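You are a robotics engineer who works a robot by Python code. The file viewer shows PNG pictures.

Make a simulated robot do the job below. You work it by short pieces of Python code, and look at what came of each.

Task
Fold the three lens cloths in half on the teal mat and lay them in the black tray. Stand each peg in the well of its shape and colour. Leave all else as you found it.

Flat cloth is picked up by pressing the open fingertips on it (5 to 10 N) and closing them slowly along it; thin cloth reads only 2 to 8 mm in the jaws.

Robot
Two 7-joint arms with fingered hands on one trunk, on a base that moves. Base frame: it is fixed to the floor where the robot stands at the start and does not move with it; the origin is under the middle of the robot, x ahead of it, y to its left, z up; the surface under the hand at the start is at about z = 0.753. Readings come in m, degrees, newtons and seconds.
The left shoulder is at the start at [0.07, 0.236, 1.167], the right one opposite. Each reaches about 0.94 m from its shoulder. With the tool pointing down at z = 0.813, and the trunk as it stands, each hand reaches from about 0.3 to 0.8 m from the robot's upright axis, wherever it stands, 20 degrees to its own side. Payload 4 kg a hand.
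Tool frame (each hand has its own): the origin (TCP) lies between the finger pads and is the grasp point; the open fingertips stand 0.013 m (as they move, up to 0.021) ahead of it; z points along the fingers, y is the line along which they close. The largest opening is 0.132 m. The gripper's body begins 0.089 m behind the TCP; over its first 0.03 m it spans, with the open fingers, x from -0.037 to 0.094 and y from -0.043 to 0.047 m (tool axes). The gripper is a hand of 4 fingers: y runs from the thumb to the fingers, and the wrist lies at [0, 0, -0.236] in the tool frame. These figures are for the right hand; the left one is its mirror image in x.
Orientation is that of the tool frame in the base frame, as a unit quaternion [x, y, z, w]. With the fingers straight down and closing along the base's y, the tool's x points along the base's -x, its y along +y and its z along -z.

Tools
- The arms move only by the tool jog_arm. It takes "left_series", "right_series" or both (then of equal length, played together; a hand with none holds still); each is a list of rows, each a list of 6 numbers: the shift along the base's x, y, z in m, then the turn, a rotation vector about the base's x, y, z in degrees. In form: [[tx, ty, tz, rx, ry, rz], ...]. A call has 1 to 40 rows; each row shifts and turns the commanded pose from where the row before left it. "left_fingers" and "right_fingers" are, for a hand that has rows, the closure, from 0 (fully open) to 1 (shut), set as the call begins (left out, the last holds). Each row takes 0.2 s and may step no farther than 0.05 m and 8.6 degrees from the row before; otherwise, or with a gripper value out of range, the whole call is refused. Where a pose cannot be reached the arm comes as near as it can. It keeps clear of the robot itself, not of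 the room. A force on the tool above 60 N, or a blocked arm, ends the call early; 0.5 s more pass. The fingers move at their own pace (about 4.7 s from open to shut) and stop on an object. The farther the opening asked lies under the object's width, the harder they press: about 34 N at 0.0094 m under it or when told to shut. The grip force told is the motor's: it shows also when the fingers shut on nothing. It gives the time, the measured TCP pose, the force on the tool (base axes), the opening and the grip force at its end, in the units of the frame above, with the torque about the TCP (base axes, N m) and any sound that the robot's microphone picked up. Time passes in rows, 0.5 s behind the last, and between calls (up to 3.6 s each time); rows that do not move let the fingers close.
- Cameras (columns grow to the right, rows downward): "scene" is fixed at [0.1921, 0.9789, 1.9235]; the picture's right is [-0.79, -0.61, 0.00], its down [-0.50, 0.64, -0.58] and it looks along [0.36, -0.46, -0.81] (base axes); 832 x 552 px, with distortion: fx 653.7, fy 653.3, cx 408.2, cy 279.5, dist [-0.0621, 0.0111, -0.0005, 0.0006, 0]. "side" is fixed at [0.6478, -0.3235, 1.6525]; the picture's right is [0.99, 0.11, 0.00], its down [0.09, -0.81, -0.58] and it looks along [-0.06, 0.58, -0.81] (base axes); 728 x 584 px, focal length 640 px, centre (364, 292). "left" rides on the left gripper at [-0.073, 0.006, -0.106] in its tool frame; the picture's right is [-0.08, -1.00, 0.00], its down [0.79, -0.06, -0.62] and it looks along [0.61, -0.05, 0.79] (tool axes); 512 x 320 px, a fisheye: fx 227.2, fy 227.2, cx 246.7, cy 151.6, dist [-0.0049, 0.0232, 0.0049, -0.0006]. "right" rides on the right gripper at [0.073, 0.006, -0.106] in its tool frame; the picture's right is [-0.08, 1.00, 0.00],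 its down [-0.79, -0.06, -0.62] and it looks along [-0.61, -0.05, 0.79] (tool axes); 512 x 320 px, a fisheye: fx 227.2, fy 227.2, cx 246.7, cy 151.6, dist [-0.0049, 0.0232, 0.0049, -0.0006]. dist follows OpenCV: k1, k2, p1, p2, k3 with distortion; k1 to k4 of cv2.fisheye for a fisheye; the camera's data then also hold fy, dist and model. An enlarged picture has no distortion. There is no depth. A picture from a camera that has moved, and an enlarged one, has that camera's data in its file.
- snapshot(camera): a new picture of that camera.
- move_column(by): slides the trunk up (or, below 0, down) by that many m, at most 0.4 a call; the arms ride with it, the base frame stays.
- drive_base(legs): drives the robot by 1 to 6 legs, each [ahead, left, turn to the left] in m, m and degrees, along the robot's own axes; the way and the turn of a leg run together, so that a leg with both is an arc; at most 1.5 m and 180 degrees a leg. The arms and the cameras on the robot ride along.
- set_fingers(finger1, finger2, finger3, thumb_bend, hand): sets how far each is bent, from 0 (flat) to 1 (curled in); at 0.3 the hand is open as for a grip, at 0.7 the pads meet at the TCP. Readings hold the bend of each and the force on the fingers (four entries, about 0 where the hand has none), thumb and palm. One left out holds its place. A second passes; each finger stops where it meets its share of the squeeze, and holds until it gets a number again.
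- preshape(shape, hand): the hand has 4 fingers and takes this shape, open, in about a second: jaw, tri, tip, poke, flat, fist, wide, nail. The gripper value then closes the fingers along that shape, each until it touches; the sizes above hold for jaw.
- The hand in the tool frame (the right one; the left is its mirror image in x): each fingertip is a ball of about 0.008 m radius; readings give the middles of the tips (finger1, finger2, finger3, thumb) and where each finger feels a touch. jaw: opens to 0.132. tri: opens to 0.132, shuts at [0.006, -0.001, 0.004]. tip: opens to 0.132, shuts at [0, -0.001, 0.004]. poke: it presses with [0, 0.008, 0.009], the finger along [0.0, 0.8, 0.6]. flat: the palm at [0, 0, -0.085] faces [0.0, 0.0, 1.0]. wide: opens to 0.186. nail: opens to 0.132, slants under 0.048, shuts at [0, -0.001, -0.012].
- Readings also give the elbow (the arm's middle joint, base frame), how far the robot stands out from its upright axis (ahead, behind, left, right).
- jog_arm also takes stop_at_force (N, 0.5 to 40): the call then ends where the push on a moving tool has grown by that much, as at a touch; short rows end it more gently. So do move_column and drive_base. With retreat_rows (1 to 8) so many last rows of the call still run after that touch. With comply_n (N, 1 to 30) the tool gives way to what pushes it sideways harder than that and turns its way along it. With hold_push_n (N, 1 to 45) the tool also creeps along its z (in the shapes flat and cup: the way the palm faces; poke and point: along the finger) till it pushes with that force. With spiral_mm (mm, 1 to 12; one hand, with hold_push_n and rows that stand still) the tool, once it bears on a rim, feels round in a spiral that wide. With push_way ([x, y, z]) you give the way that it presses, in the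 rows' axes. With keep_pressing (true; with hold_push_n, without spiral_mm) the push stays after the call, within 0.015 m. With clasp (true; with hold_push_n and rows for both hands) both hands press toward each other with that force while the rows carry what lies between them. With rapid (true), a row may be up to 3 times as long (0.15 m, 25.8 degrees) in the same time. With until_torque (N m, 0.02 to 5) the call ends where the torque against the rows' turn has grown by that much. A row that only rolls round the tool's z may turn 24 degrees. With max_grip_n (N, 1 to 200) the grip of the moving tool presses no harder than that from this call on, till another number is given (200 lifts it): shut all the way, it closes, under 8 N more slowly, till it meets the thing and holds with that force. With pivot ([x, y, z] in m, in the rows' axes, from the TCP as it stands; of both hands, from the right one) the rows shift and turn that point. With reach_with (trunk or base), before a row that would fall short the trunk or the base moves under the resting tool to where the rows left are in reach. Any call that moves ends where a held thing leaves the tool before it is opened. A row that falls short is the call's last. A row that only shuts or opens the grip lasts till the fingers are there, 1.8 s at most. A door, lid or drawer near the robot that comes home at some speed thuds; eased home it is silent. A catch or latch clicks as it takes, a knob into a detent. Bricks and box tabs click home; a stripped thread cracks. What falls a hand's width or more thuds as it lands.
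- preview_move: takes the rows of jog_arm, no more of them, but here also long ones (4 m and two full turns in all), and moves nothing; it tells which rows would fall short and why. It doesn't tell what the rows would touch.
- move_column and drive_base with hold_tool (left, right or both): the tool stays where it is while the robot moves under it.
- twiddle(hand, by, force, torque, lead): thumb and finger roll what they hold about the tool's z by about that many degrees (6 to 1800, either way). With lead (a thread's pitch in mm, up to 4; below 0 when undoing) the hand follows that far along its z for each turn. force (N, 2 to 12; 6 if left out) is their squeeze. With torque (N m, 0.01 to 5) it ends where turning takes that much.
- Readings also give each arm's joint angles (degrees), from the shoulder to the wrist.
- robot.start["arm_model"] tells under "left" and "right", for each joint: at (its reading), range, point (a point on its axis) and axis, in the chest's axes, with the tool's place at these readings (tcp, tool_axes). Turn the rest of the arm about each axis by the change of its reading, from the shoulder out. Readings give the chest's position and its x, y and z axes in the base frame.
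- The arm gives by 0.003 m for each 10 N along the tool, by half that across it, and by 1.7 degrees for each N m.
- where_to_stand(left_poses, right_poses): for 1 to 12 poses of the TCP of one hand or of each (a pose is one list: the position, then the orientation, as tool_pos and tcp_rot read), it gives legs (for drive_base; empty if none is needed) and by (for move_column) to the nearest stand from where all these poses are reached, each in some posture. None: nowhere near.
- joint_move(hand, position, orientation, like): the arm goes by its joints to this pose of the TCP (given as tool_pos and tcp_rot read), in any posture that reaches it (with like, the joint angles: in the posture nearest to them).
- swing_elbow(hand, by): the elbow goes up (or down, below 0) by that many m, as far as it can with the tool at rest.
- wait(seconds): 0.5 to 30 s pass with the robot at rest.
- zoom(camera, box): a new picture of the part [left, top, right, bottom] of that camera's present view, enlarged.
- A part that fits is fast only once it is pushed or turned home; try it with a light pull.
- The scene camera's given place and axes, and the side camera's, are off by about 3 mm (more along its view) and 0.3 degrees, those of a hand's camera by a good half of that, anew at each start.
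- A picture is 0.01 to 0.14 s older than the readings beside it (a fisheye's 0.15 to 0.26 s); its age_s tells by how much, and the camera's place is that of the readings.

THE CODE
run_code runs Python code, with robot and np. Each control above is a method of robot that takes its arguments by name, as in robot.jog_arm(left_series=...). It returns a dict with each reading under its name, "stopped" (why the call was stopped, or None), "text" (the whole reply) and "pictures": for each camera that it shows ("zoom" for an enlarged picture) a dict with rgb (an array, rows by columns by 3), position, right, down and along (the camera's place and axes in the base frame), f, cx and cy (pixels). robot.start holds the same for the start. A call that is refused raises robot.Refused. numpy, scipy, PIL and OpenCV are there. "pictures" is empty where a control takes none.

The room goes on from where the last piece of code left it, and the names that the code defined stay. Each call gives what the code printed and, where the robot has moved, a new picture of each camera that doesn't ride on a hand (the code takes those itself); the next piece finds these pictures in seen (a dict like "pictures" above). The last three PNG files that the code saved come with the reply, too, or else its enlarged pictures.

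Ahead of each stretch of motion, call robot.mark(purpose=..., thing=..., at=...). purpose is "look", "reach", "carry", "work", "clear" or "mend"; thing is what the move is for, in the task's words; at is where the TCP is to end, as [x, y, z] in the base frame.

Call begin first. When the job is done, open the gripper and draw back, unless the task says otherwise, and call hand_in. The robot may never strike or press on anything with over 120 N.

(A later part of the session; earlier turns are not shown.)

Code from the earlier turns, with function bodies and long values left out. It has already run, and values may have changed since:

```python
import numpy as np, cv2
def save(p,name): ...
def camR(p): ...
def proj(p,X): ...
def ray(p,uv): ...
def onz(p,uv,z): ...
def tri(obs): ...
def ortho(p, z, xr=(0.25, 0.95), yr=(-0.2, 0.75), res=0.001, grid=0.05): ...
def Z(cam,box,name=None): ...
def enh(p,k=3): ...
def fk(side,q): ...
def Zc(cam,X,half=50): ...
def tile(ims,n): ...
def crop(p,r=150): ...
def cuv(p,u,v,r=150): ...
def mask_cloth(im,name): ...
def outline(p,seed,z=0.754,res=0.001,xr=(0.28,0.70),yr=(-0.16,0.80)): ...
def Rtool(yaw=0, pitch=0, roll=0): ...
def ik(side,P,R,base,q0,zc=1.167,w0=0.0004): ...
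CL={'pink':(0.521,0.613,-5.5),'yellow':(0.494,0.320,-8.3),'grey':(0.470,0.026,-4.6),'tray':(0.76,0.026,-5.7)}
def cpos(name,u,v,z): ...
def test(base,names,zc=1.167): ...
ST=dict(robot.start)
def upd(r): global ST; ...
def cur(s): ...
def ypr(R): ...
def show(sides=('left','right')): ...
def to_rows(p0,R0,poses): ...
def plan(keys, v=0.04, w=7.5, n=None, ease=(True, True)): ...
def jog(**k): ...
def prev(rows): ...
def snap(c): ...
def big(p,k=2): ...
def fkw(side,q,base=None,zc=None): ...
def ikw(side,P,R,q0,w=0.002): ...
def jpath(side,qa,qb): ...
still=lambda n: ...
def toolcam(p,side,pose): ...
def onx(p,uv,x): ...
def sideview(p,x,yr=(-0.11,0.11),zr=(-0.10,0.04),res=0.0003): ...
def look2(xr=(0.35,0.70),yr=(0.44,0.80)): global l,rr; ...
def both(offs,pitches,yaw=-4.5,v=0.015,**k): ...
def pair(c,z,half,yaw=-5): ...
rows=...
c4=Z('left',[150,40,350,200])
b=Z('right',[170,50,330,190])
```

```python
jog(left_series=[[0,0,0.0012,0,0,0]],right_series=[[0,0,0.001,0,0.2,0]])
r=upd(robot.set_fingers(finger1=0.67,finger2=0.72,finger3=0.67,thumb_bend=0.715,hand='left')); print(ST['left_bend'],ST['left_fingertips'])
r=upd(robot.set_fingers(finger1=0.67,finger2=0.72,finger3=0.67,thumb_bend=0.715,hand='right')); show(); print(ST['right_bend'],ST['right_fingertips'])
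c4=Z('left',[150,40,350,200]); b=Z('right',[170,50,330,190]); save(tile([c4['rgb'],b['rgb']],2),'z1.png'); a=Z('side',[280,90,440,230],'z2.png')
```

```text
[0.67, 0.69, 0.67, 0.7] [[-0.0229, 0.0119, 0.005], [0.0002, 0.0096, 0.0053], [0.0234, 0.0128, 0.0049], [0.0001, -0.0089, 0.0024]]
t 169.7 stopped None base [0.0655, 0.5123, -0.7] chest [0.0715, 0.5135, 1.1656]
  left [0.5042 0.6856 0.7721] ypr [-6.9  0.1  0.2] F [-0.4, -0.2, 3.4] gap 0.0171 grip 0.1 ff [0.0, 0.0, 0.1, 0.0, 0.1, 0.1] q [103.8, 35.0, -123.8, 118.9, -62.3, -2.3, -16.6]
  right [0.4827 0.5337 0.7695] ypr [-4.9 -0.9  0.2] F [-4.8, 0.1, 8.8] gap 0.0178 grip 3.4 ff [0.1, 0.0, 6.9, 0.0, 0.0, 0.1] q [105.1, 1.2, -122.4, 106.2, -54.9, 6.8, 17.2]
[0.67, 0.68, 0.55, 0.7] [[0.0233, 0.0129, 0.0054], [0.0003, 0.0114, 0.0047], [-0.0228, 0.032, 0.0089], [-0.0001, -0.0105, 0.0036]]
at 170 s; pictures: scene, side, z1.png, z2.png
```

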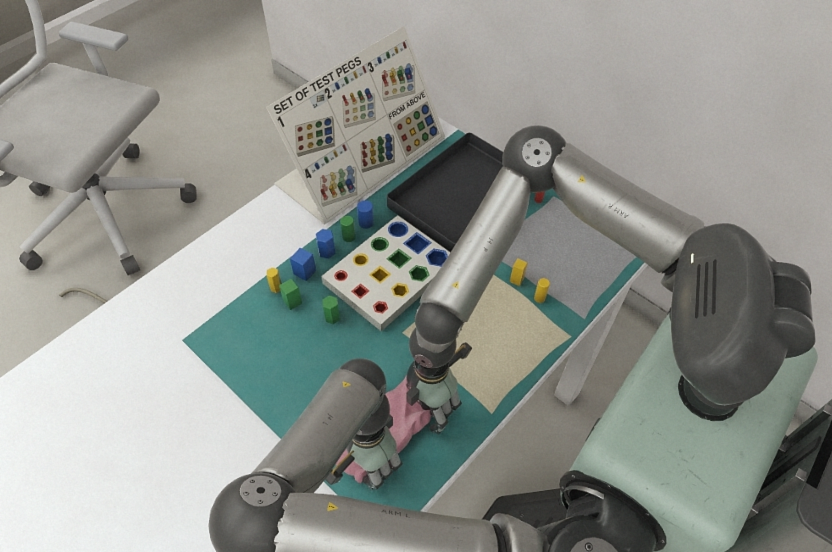

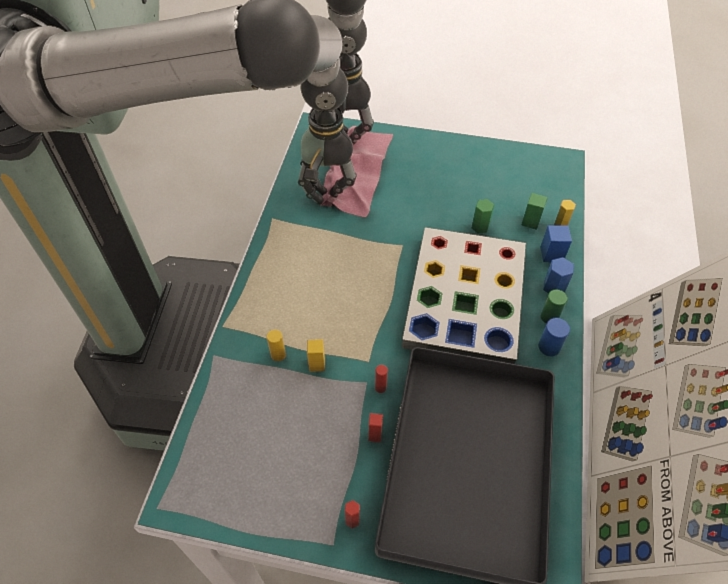

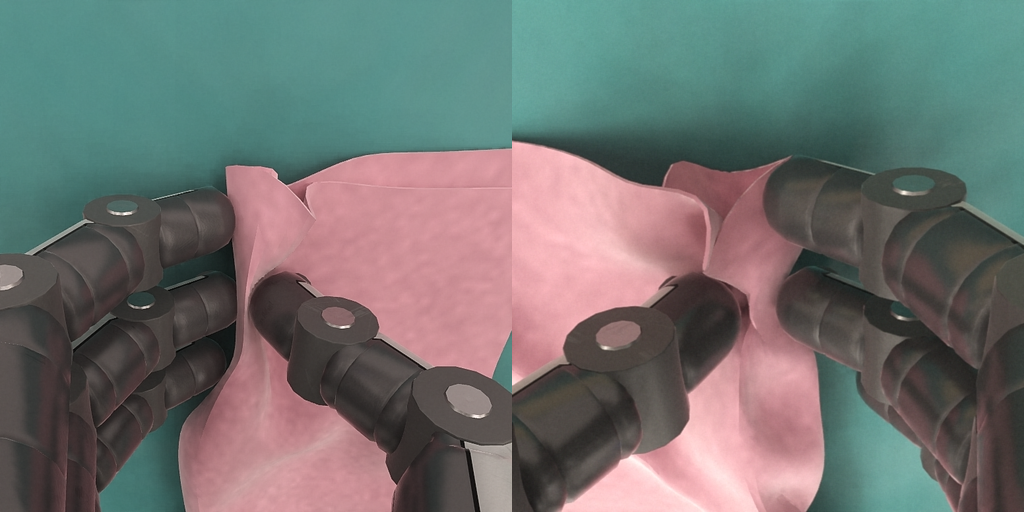

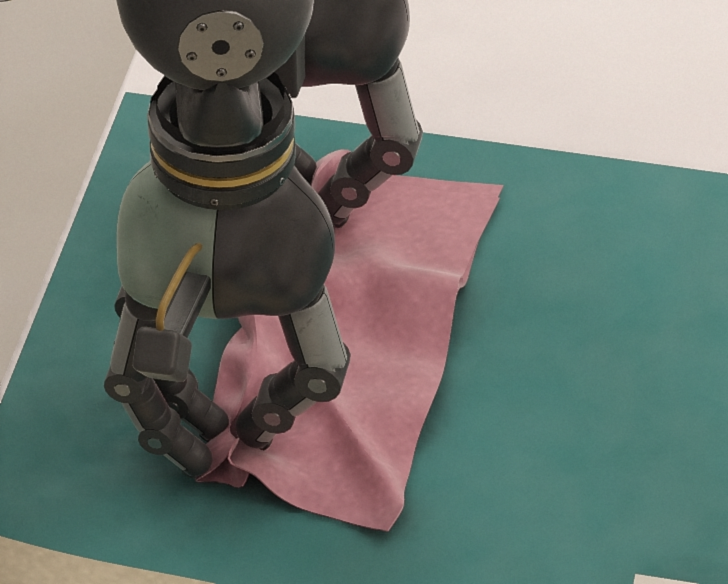

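```python
jog(right_series=[[0,0,0.002,0,0,0]])
r=upd(robot.set_fingers(finger2=0.725,finger3=0.66,thumb_bend=0.72,hand='right')); print(ST['right_bend'],ST['right_fingertips'])
robot.mark(purpose='carry',thing='pink lens cloth',at=[0.56,0.68,0.90])
pl,_=cur('left'); pr,_=cur('right')
jog(**plan({'left':[(pl+[0.008,0,0.04],Rtool(-7,0))],'right':[(pr+[0.008,0,0.04],Rtool(-5,0))]},v=0.012)); show()
c4=Z('left',[150,40,350,200]); b=Z('right',[170,50,330,190]); save(tile([c4['rgb'],b['rgb']],2),'z1.png'); a=Z('side',[280,90,440,230],'z2.png')
```

```text
[0.67, 0.69, 0.66, 0.69] [[0.0233, 0.0129, 0.0054], [-0.0002, 0.0096, 0.0055], [-0.0232, 0.0144, 0.0057], [0.0, -0.0081, 0.0028]]
t 173.2 stopped None base [0.0655, 0.5123, -0.7] chest [0.0732, 0.5136, 1.1652]
  left [0.5129 0.6858 0.8109] ypr [-6.9 -0.3 -0.2] F [0.1, -0.1, 0.0] gap 0.0171 grip 0.0 ff [0.1, 0.1, 0.0, 0.0, 0.0, 0.0] q [108.1, 36.3, -121.1, 119.8, -65.4, 3.0, -16.5]
  right [0.4934 0.5326 0.8089] ypr [-4.8 -0.   0. ] F [-0.6, -0.2, -0.1] gap 0.0171 grip 0.1 ff [0.0, 0.1, 0.1, 0.0, 0.0, 0.1] q [109.4, 2.8, -119.3, 107.8, -57.6, 10.1, 17.4]
at 173 s; pictures: scene, side, z1.png, z2.png
```

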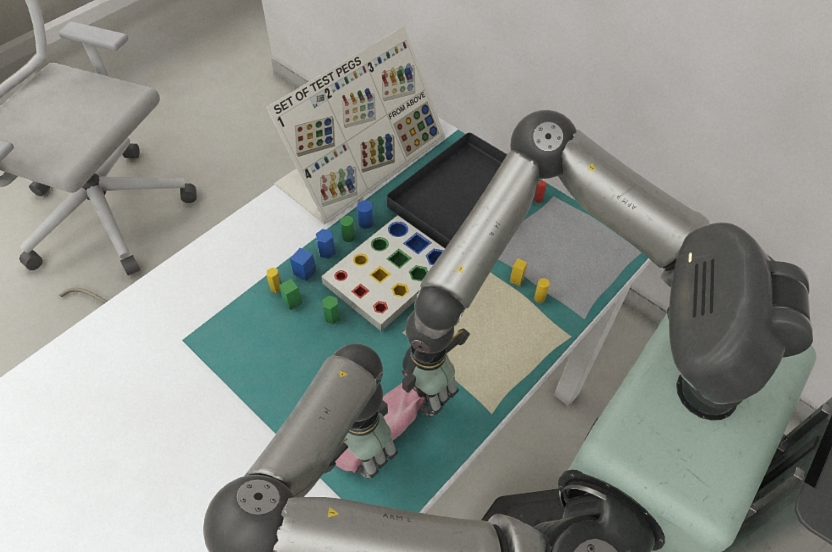

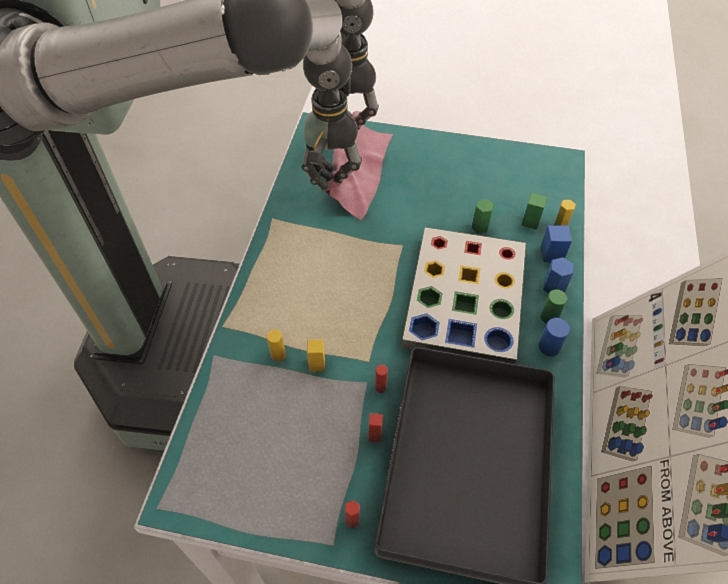

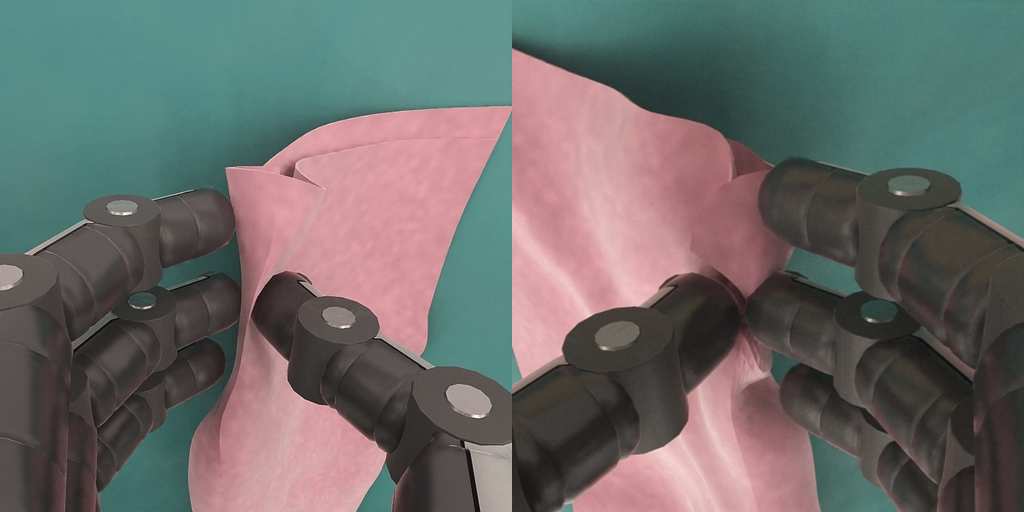

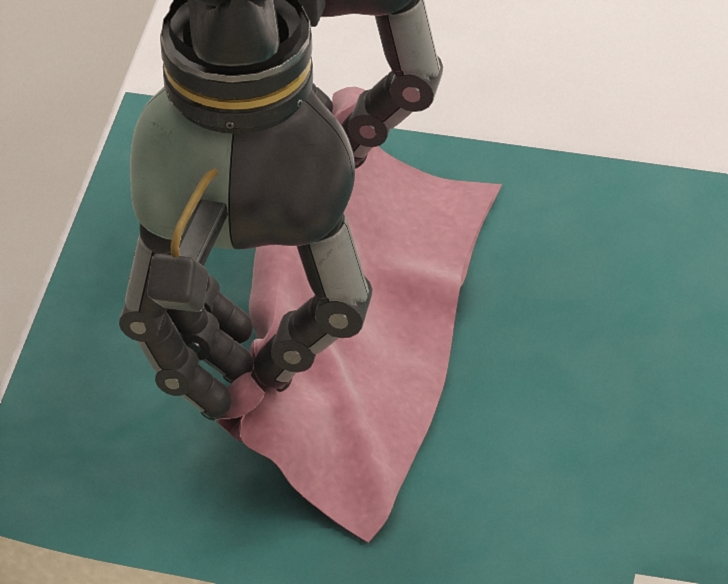

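```python
robot.mark(purpose='carry',thing='pink lens cloth to the black tray',at=[0.82,0.10,0.93])
pl,_=cur('left'); pr,_=cur('right')
jog(**plan({'left':[(pl+[0.045,-0.005,0.06],Rtool(-6,3)),([0.615,0.64,0.955],Rtool(-2,10))],'right':[(pr+[0.045,-0.005,0.06],Rtool(-5,3)),([0.605,0.485,0.953],Rtool(0,10))]},v=0.022)); show()
a=Z('side',[300,40,480,210],'z2.png')
def drive_to(x,y,h,**k):
    bx,by,bh=ST['robot x, y, heading']; dh=h-bh; a=np.radians(bh+dh/2); d=np.array([x-bx,y-by])
    loc=np.array([[np.cos(a),np.sin(a)],[-np.sin(a),np.cos(a)]])@d/np.sinc(np.radians(dh)/2/np.pi)
    return upd(robot.drive_base(legs=[[float(loc[0]),float(loc[1]),float(dh)]],**k))
l=snap('left'); rr=snap('right'); save(tile([big(l,1.5),big(rr,1.5)],1),'z1.png')
```

```text
t 176.4 stopped None base [0.0655, 0.5123, -0.7] chest [0.0733, 0.5131, 1.1652]
  left [0.6146 0.6396 0.9553] ypr [-1.9 10.1  0.2] F [0.0, -0.2, 0.1] gap 0.0171 grip 0.1 ff [0.0, 0.0, 0.1, 0.0, 0.0, 0.0] q [120.9, 28.4, -113.3, 107.6, -72.0, 13.3, -14.0]
  right [0.6053 0.4857 0.953 ] ypr [-0.4 10.2 -0.1] F [-0.3, 0.0, -0.4] gap 0.0171 grip 0.1 ff [0.0, 0.1, 0.0, 0.0, 0.1, 0.0] q [125.4, 10.7, -118.2, 102.4, -62.3, 19.2, 0.3]
at 176 s; pictures: scene, side, z2.png, z1.png
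```

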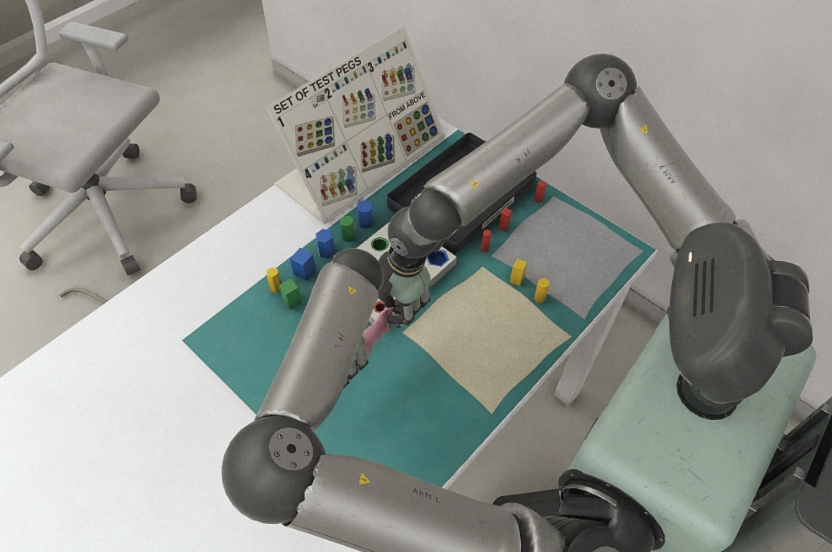

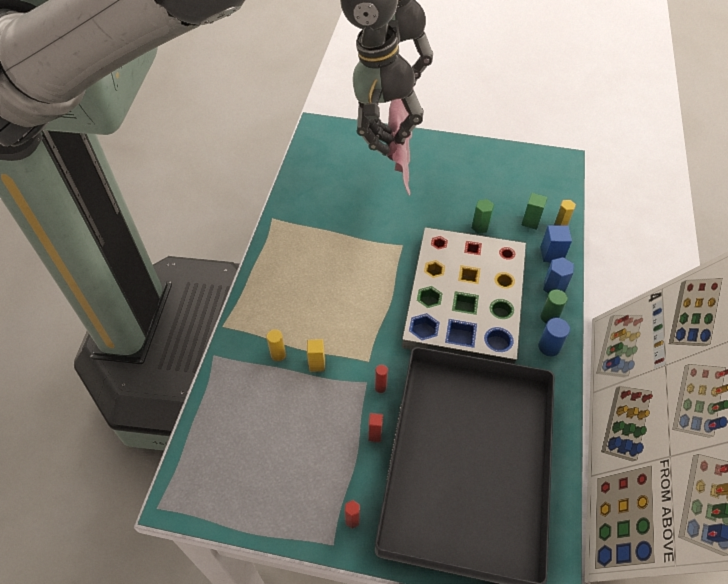

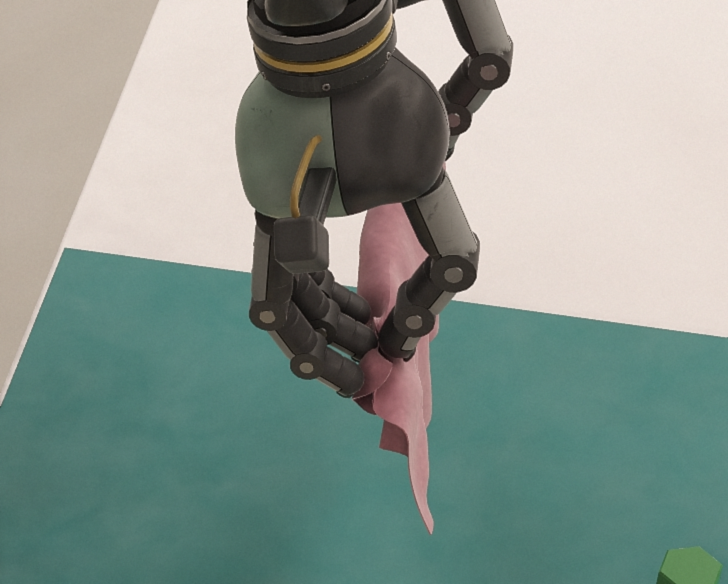

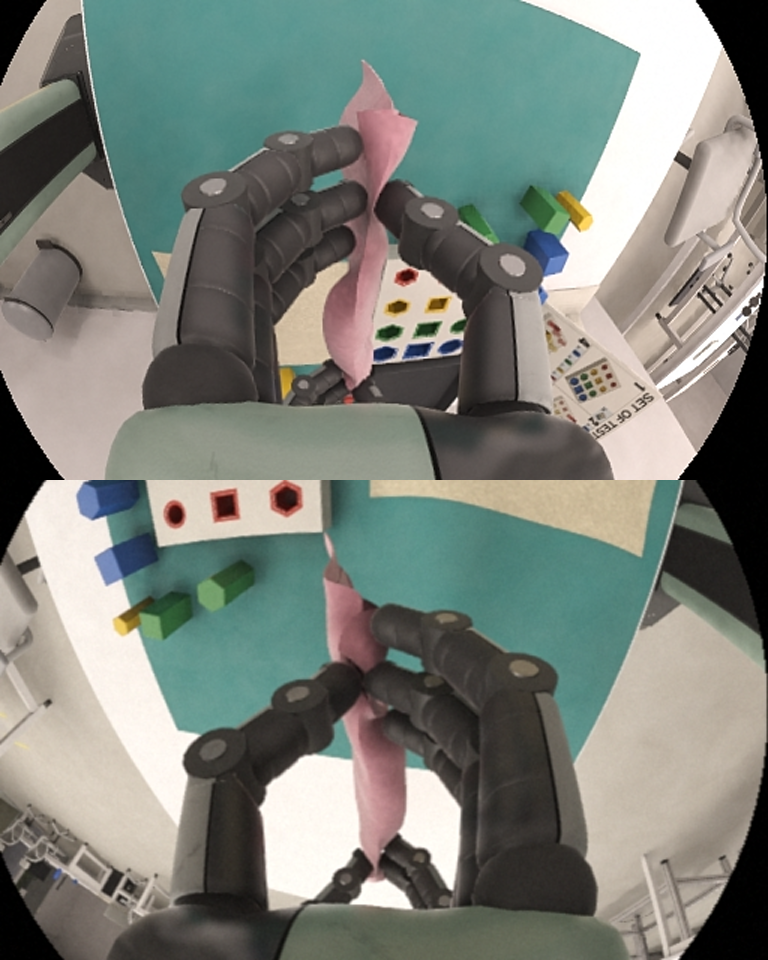

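```python
r=drive_to(0.115,0.24,-12); show()
print(ST['stands out'],ST['left_elbow'],ST['right_elbow'])
def traypose(u,z,half,dv=0.0,yaw=-5.7):
    A=cpos('tray',u,dv+half,z); B=cpos('tray',u,dv-half,z); return A,B
pl,_=cur('left'); pr,_=cur('right'); half=np.linalg.norm(pl-pr)/2; print(half)
A,B=traypose(0.085,0.90,half,0.005)
rows=plan({'left':[(A,Rtool(-7,25))],'right':[(B,Rtool(-5,25))]},v=0.025); prev(rows)
```

```text
t 178.8 stopped None base [0.1185, 0.2413, -11.4] chest [0.1252, 0.2381, 1.1654]
  left [0.6809 0.2565 0.9548] ypr [-13.2  10.    0.3] F [0.2, 0.0, 0.1] gap 0.0171 grip 0.1 ff [0.0, 0.0, 0.0, 0.0, 0.0, 0.1] q [120.9, 28.4, -113.3, 107.6, -71.9, 13.3, -14.0]
  right [0.6413 0.1078 0.952 ] ypr [-11.2  10.   -0.1] F [-0.3, 0.0, -0.3] gap 0.0171 grip 0.1 ff [0.1, 0.0, 0.0, 0.1, 0.0, 0.1] q [125.4, 10.6, -118.3, 102.4, -62.2, 19.3, -0.1]
[0.6, 0.29, 0.45, 0.34] [0.539, 0.5371, 1.3191] [0.4199, -0.0999, 1.3539]
0.07695402848454394
every row is in reach
left fingertips at the last pose, as now bent (base frame): [[0.845, 0.125, 0.89], [0.846, 0.101, 0.893], [0.84, 0.079, 0.89], [0.863, 0.099, 0.901]]
right fingertips at the last pose, as now bent (base frame): [[0.826, -0.076, 0.889], [0.831, -0.053, 0.892], [0.828, -0.03, 0.889], [0.847, -0.054, 0.901]]
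at 179 s; pictures: scene, side
```

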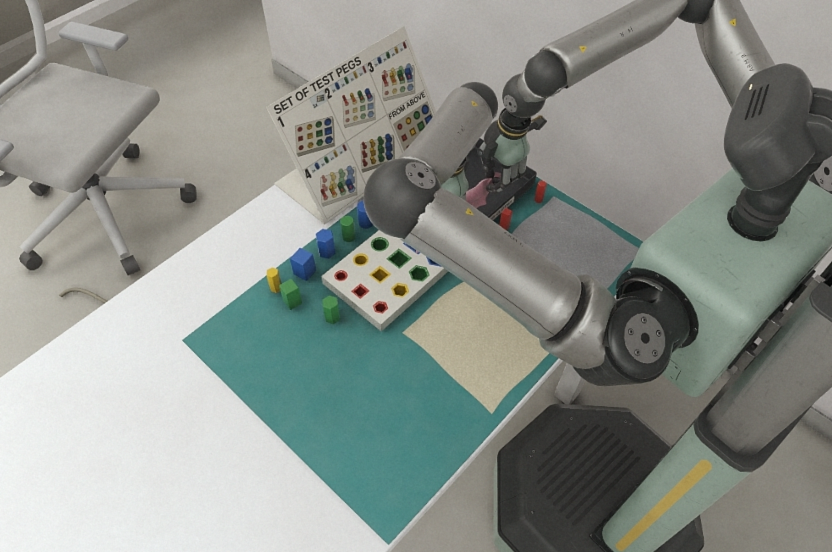

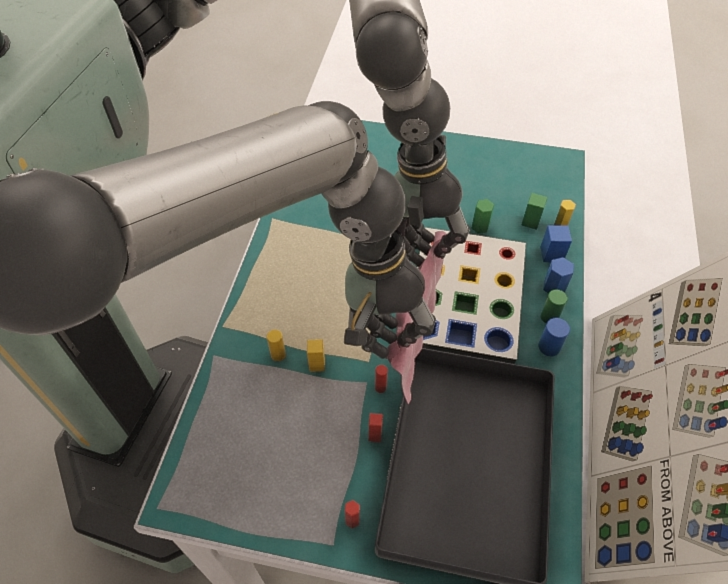

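```python
robot.mark(purpose='carry',thing='pink lens cloth into the black tray',at=list(cpos('tray',-0.025,0.077,0.783)))
ks={'left':[],'right':[]}
for u,z,dv,pt in ((0.03,0.94,0.03,20),(0.082,0.885,0.002,25)):
    A,B=traypose(u,z,half,dv); ks['left'].append((A,Rtool(-7,pt))); ks['right'].append((B,Rtool(-5,pt)))
rows=plan(ks,v=0.025); jog(**rows); show()
l=snap('left'); rr=snap('right'); save(tile([big(l,1.5),big(rr,1.5)],1),'z1.png'); a=Z('side',[380,330,580,580],'z2.png')
```

```text
t 182.9 stopped None base [0.1185, 0.2413, -11.4] chest [0.126, 0.2378, 1.1653]
  left [0.8492 0.0974 0.8848] ypr [-6.8 24.9  0. ] F [0.1, -0.1, 0.2] gap 0.0171 grip 0.1 ff [0.0, 0.0, 0.1, 0.1, 0.1, 0.0] q [104.6, -3.1, -120.9, 57.4, -60.5, 5.7, -20.7]
  right [ 0.8341 -0.0567  0.8849] ypr [-5.1 25.1  0.1] F [-0.4, 0.2, 0.0] gap 0.0171 grip 0.0 ff [0.1, 0.0, 0.0, 0.0, 0.0, 0.0] q [109.1, 17.4, -127.4, 71.3, -48.3, 7.5, -37.5]
at 183 s; pictures: scene, side, z1.png, z2.png
```

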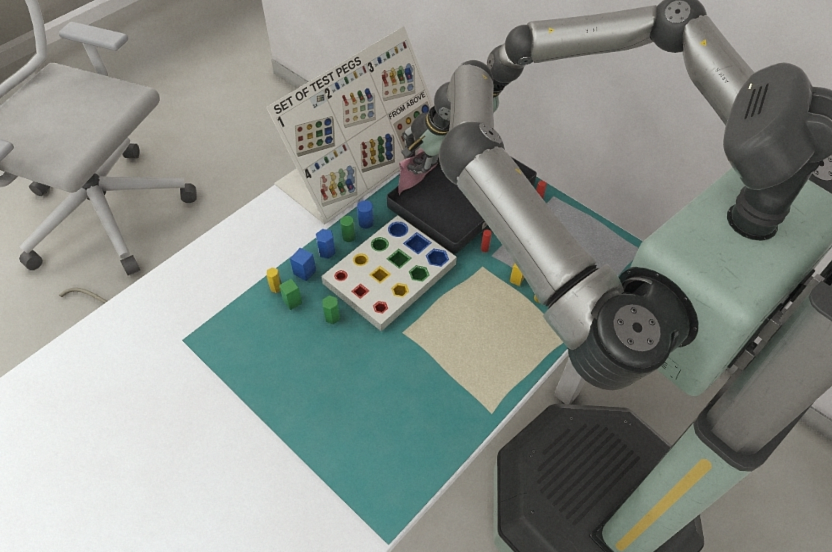

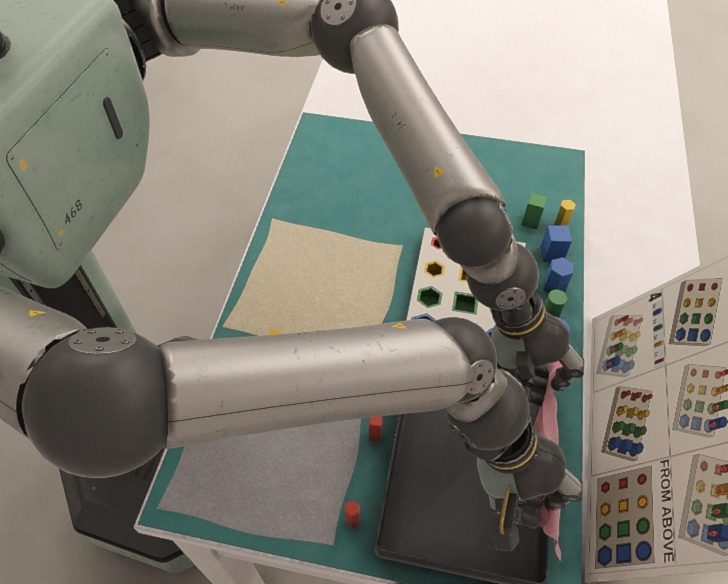

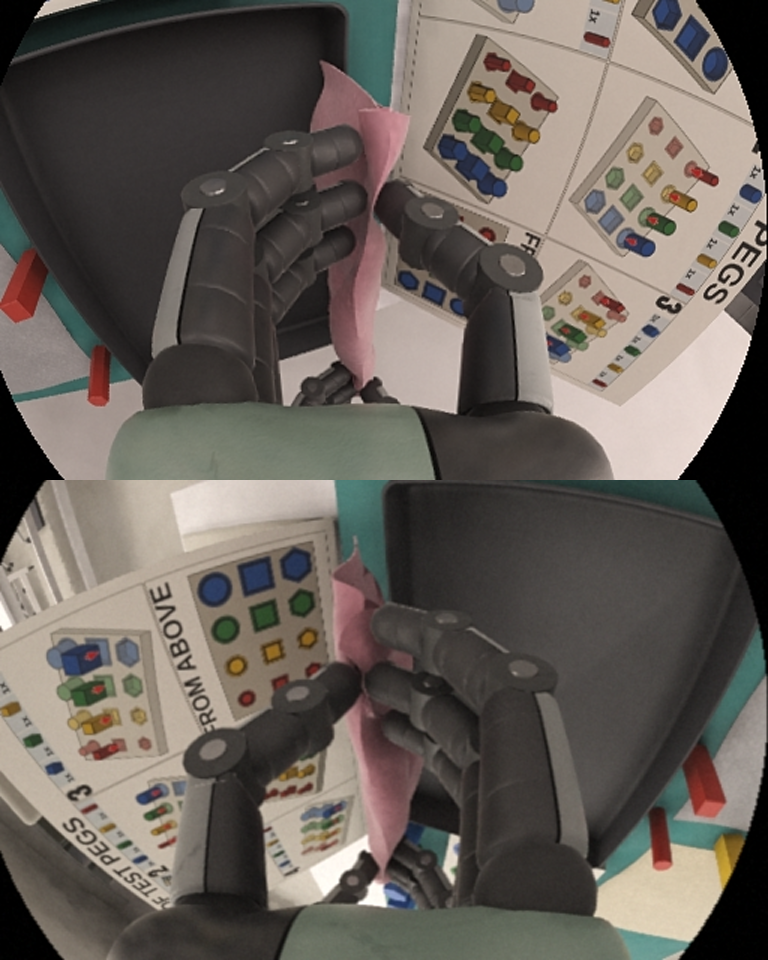

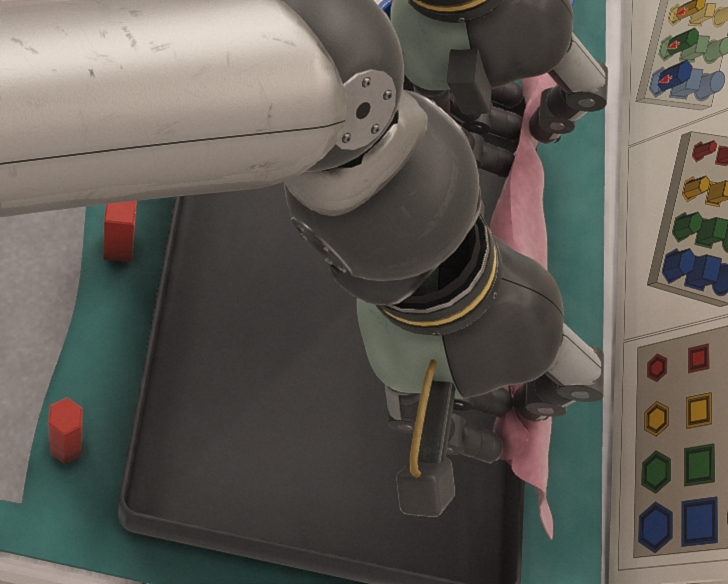

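```python
def tray_uv(X):
    x,y,a=CL['tray']; a=np.radians(a); d=np.array(X)[...,:2]-[x,y]
    return np.stack([d[...,0]*np.cos(a)+d[...,1]*np.sin(a),-d[...,0]*np.sin(a)+d[...,1]*np.cos(a)],-1)
X,e=tri([(a,(550,539)),(rr,(355/1.5,58/1.5))]); print(X,e,tray_uv(X))
d=Z('scene',[380,130,450,210],'z1.png')
for z in (0.78,0.80,0.82): print(z,tray_uv(onz(l,[[321/1.5,61/1.5]],z)))
print('rim corners L',tray_uv(onz(l,[[346/1.5,5/1.5]],0.789)),'R',tray_uv(onz(rr,[[384/1.5,5/1.5]],0.785)))
```

```text
[ 0.871  -0.1045  0.8077] [0.0037 0.0037] [ 0.1234 -0.1188]
0.78 [[0.0956 0.1147]]
0.8 [[0.0893 0.1187]]
0.82 [[0.0831 0.1227]]
rim corners L [[0.1067 0.1493]] R [[ 0.1154 -0.1439]]
at 183 s; pictures: z1.png
```

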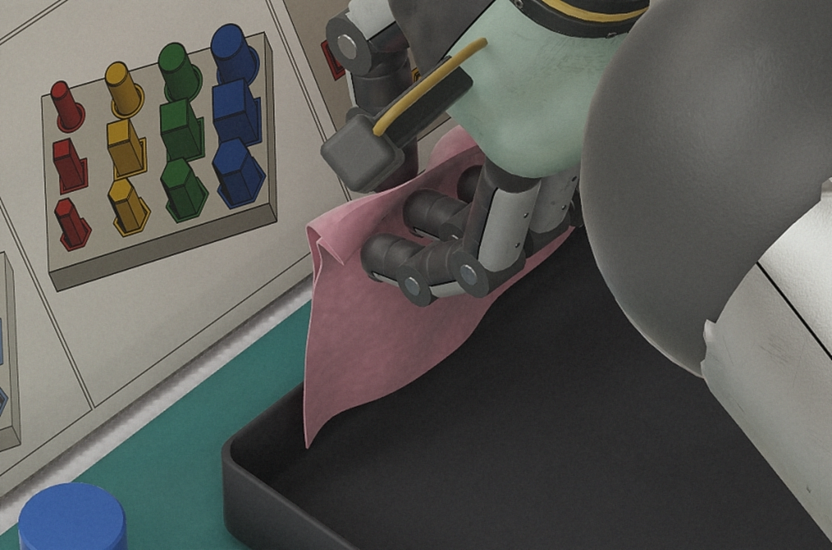

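```python
ks={'left':[],'right':[]}
for u,z,dv,pt in ((0.056,0.873,0.002,25),(0.042,0.842,0.002,27),(0.006,0.808,0.002,30),(-0.022,0.783,0.002,32)):
    A,B=traypose(u,z,half+0.001,dv); ks['left'].append((A+[0,0,0.002],Rtool(-7,pt))); ks['right'].append((B-[0,0,0.002],Rtool(-5,pt)))
rows=plan(ks,v=0.012); prev(rows); jog(**rows); show()
def look3():
    global l,rr
    l=snap('left'); rr=snap('right'); save(tile([big(l,1.5),big(rr,1.5)],1),'z1.png')
    save(tile([ortho(p,z,(0.60,0.92),(-0.16,0.22),0.0007) for p,z in ((l,0.761),(rr,0.757),(snap('side'),0.758),(snap('scene'),0.758))],2),'z3.png')
look3(); a=Z('side',[360,330,580,580],'z2.png')
```

```text
every row is in reach
left fingertips at the last pose, as now bent (base frame): [[0.741, 0.132, 0.774], [0.741, 0.109, 0.777], [0.735, 0.086, 0.774], [0.757, 0.107, 0.787]]
right fingertips at the last pose, as now bent (base frame): [[0.721, -0.069, 0.77], [0.726, -0.046, 0.773], [0.723, -0.023, 0.769], [0.74, -0.048, 0.784]]
t 186.7 stopped None base [0.1185, 0.2413, -11.4] chest [0.1252, 0.2375, 1.1654]
  left [0.746  0.1083 0.7846] ypr [-7.1 32.1 -0.1] F [0.1, -0.2, 0.4] gap 0.0171 grip 0.0 ff [0.1, 0.1, 0.0, 0.1, 0.0, 0.0] q [99.4, 1.5, -123.2, 86.5, -57.4, -21.0, -0.1]
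  right [ 0.7304 -0.0472  0.7814] ypr [-5.1 31.8  0.2] F [-0.3, 0.0, 0.0] gap 0.0171 grip 0.0 ff [0.0, 0.0, 0.1, 0.0, 0.0, 0.0] q [99.1, 32.1, -123.9, 99.1, -42.8, -23.9, -34.2]
at 187 s; pictures: scene, side, z1.png, z3.png, z2.png
```

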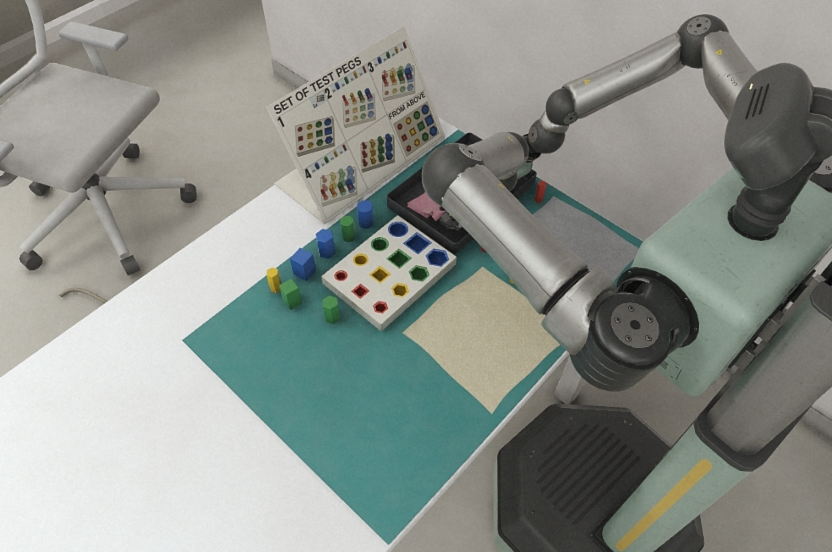

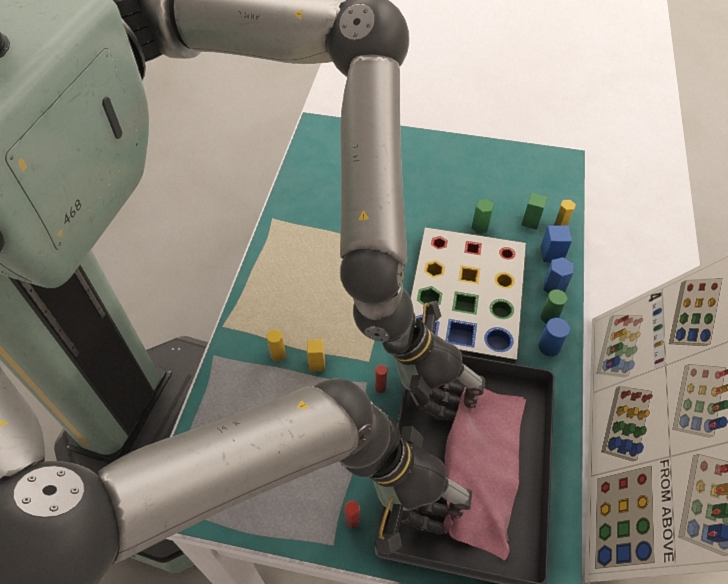

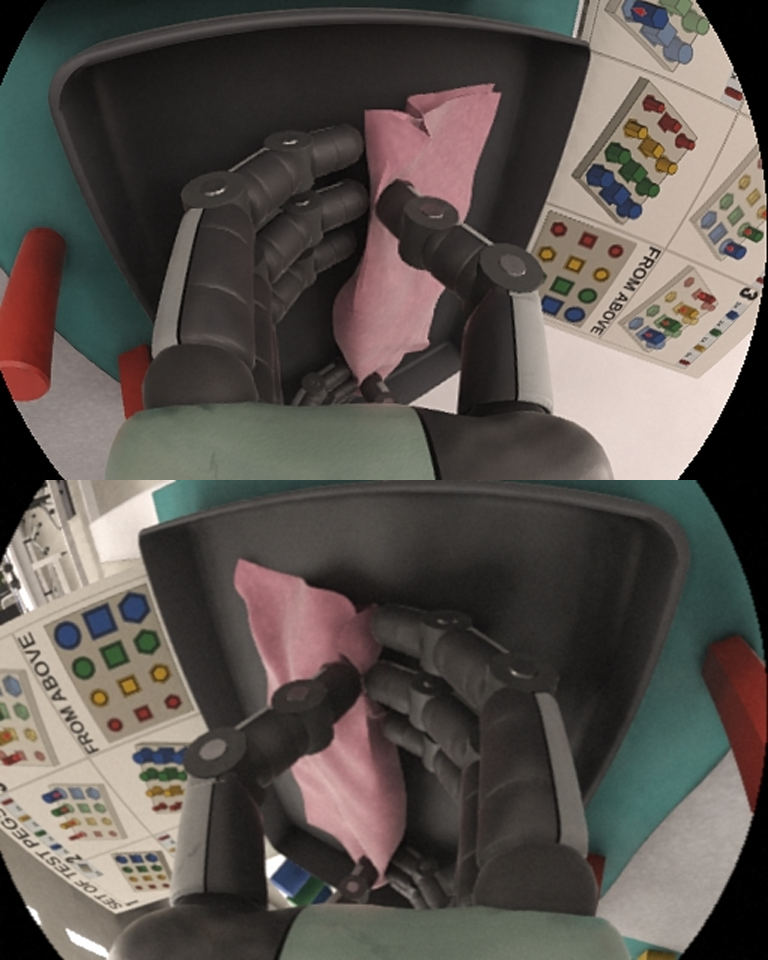

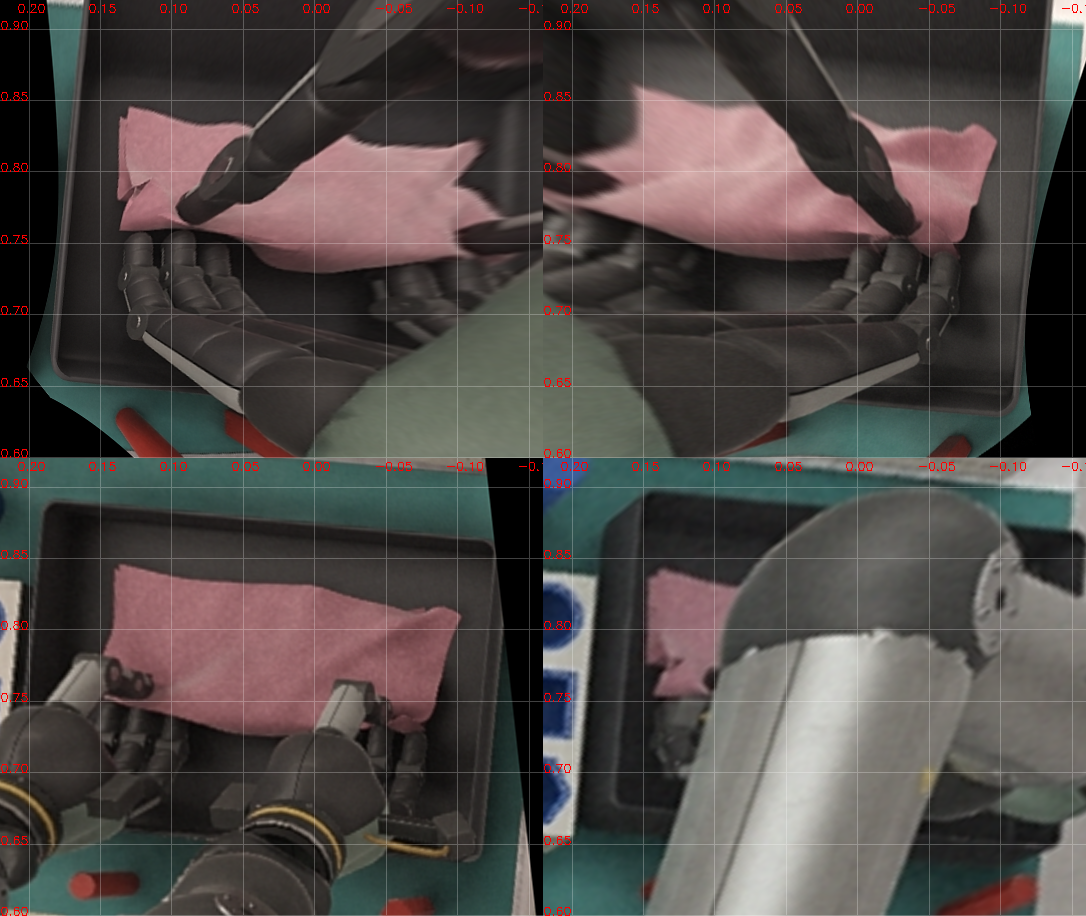

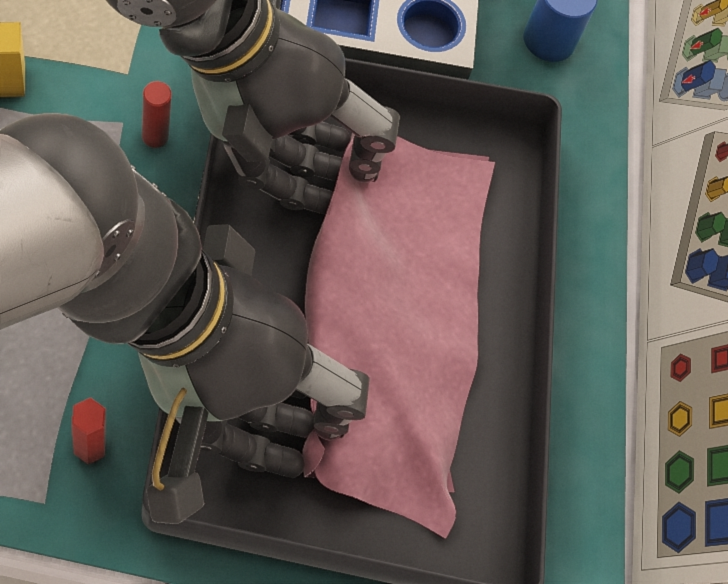

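```python
A,B=traypose(-0.032,0.779,half+0.002,0.002)
rows=plan({'left':[(A+[0,0,0.002],Rtool(-7,-4))],'right':[(B-[0,0,0.002],Rtool(-5,-4))]},v=0.012,w=6); prev(rows); jog(**rows); show()
robot.mark(purpose='clear',thing='pink lens cloth',at=[0.70,0.11,0.86])
jog(left_series=still(1)+[[-0.003,0,0.001,0,0,0]]*3,right_series=still(1)+[[-0.003,0,0.001,0,0,0]]*3,left_fingers=0.72,right_fingers=0.72)
pl,_=cur('left'); pr,_=cur('right')
jog(**plan({'left':[(pl+[-0.003,0,0.04],Rtool(-7,0)),(pl+[-0.03,0.02,0.10],Rtool(-7,0))],'right':[(pr+[-0.003,0,0.04],Rtool(-5,0)),(pr+[-0.03,0.02,0.10],Rtool(-5,0))]},v=0.025)); show()
look3(); a=Z('side',[360,330,580,580],'z2.png')
```

```text
every row is in reach
left fingertips at the last pose, as now bent (base frame): [[0.726, 0.134, 0.778], [0.727, 0.111, 0.778], [0.72, 0.088, 0.778], [0.746, 0.108, 0.777]]
right fingertips at the last pose, as now bent (base frame): [[0.705, -0.069, 0.772], [0.711, -0.046, 0.773], [0.707, -0.023, 0.773], [0.729, -0.048, 0.774]]
t 189.0 stopped None base [0.1185, 0.2413, -11.4] chest [0.126, 0.2377, 1.1654]
  left [0.7371 0.1089 0.7817] ypr [-7.1 -3.8 -0.2] F [0.1, 0.0, 0.1] gap 0.0171 grip 0.1 ff [0.1, 0.0, 0.0, 0.0, 0.0, 0.0] q [94.5, -9.2, -124.5, 45.0, -68.3, 30.7, -27.7]
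  right [ 0.7214 -0.0466  0.7774] ypr [-4.7 -3.9  0. ] F [-0.1, -0.1, 0.0] gap 0.0171 grip 0.0 ff [0.1, 0.1, 0.1, 0.0, 0.0, 0.1] q [96.9, 11.3, -124.9, 58.1, -67.0, 25.4, -48.0]
t 192.6 stopped None base [0.1185, 0.2413, -11.4] chest [0.1254, 0.2377, 1.1658]
  left [0.6965 0.1297 0.8845] ypr [-7.1 -0.4  0.1] F [0.3, -0.1, 0.3] gap 0.0353 grip 0.0 ff [0.0, 0.0, 0.0, 0.0, 0.0, 0.0] q [108.5, 3.3, -115.4, 74.5, -71.4, 24.3, -14.5]
  right [ 0.6815 -0.0266  0.8807] ypr [-4.8  0.  -0.2] F [-0.4, 0.0, -0.3] gap 0.036 grip 0.0 ff [0.1, 0.0, 0.0, 0.0, 0.0, 0.0] q [109.6, 21.1, -118.0, 82.6, -71.9, 20.3, -36.4]
at 193 s; pictures: scene, side, z1.png, z3.png, z2.png
```

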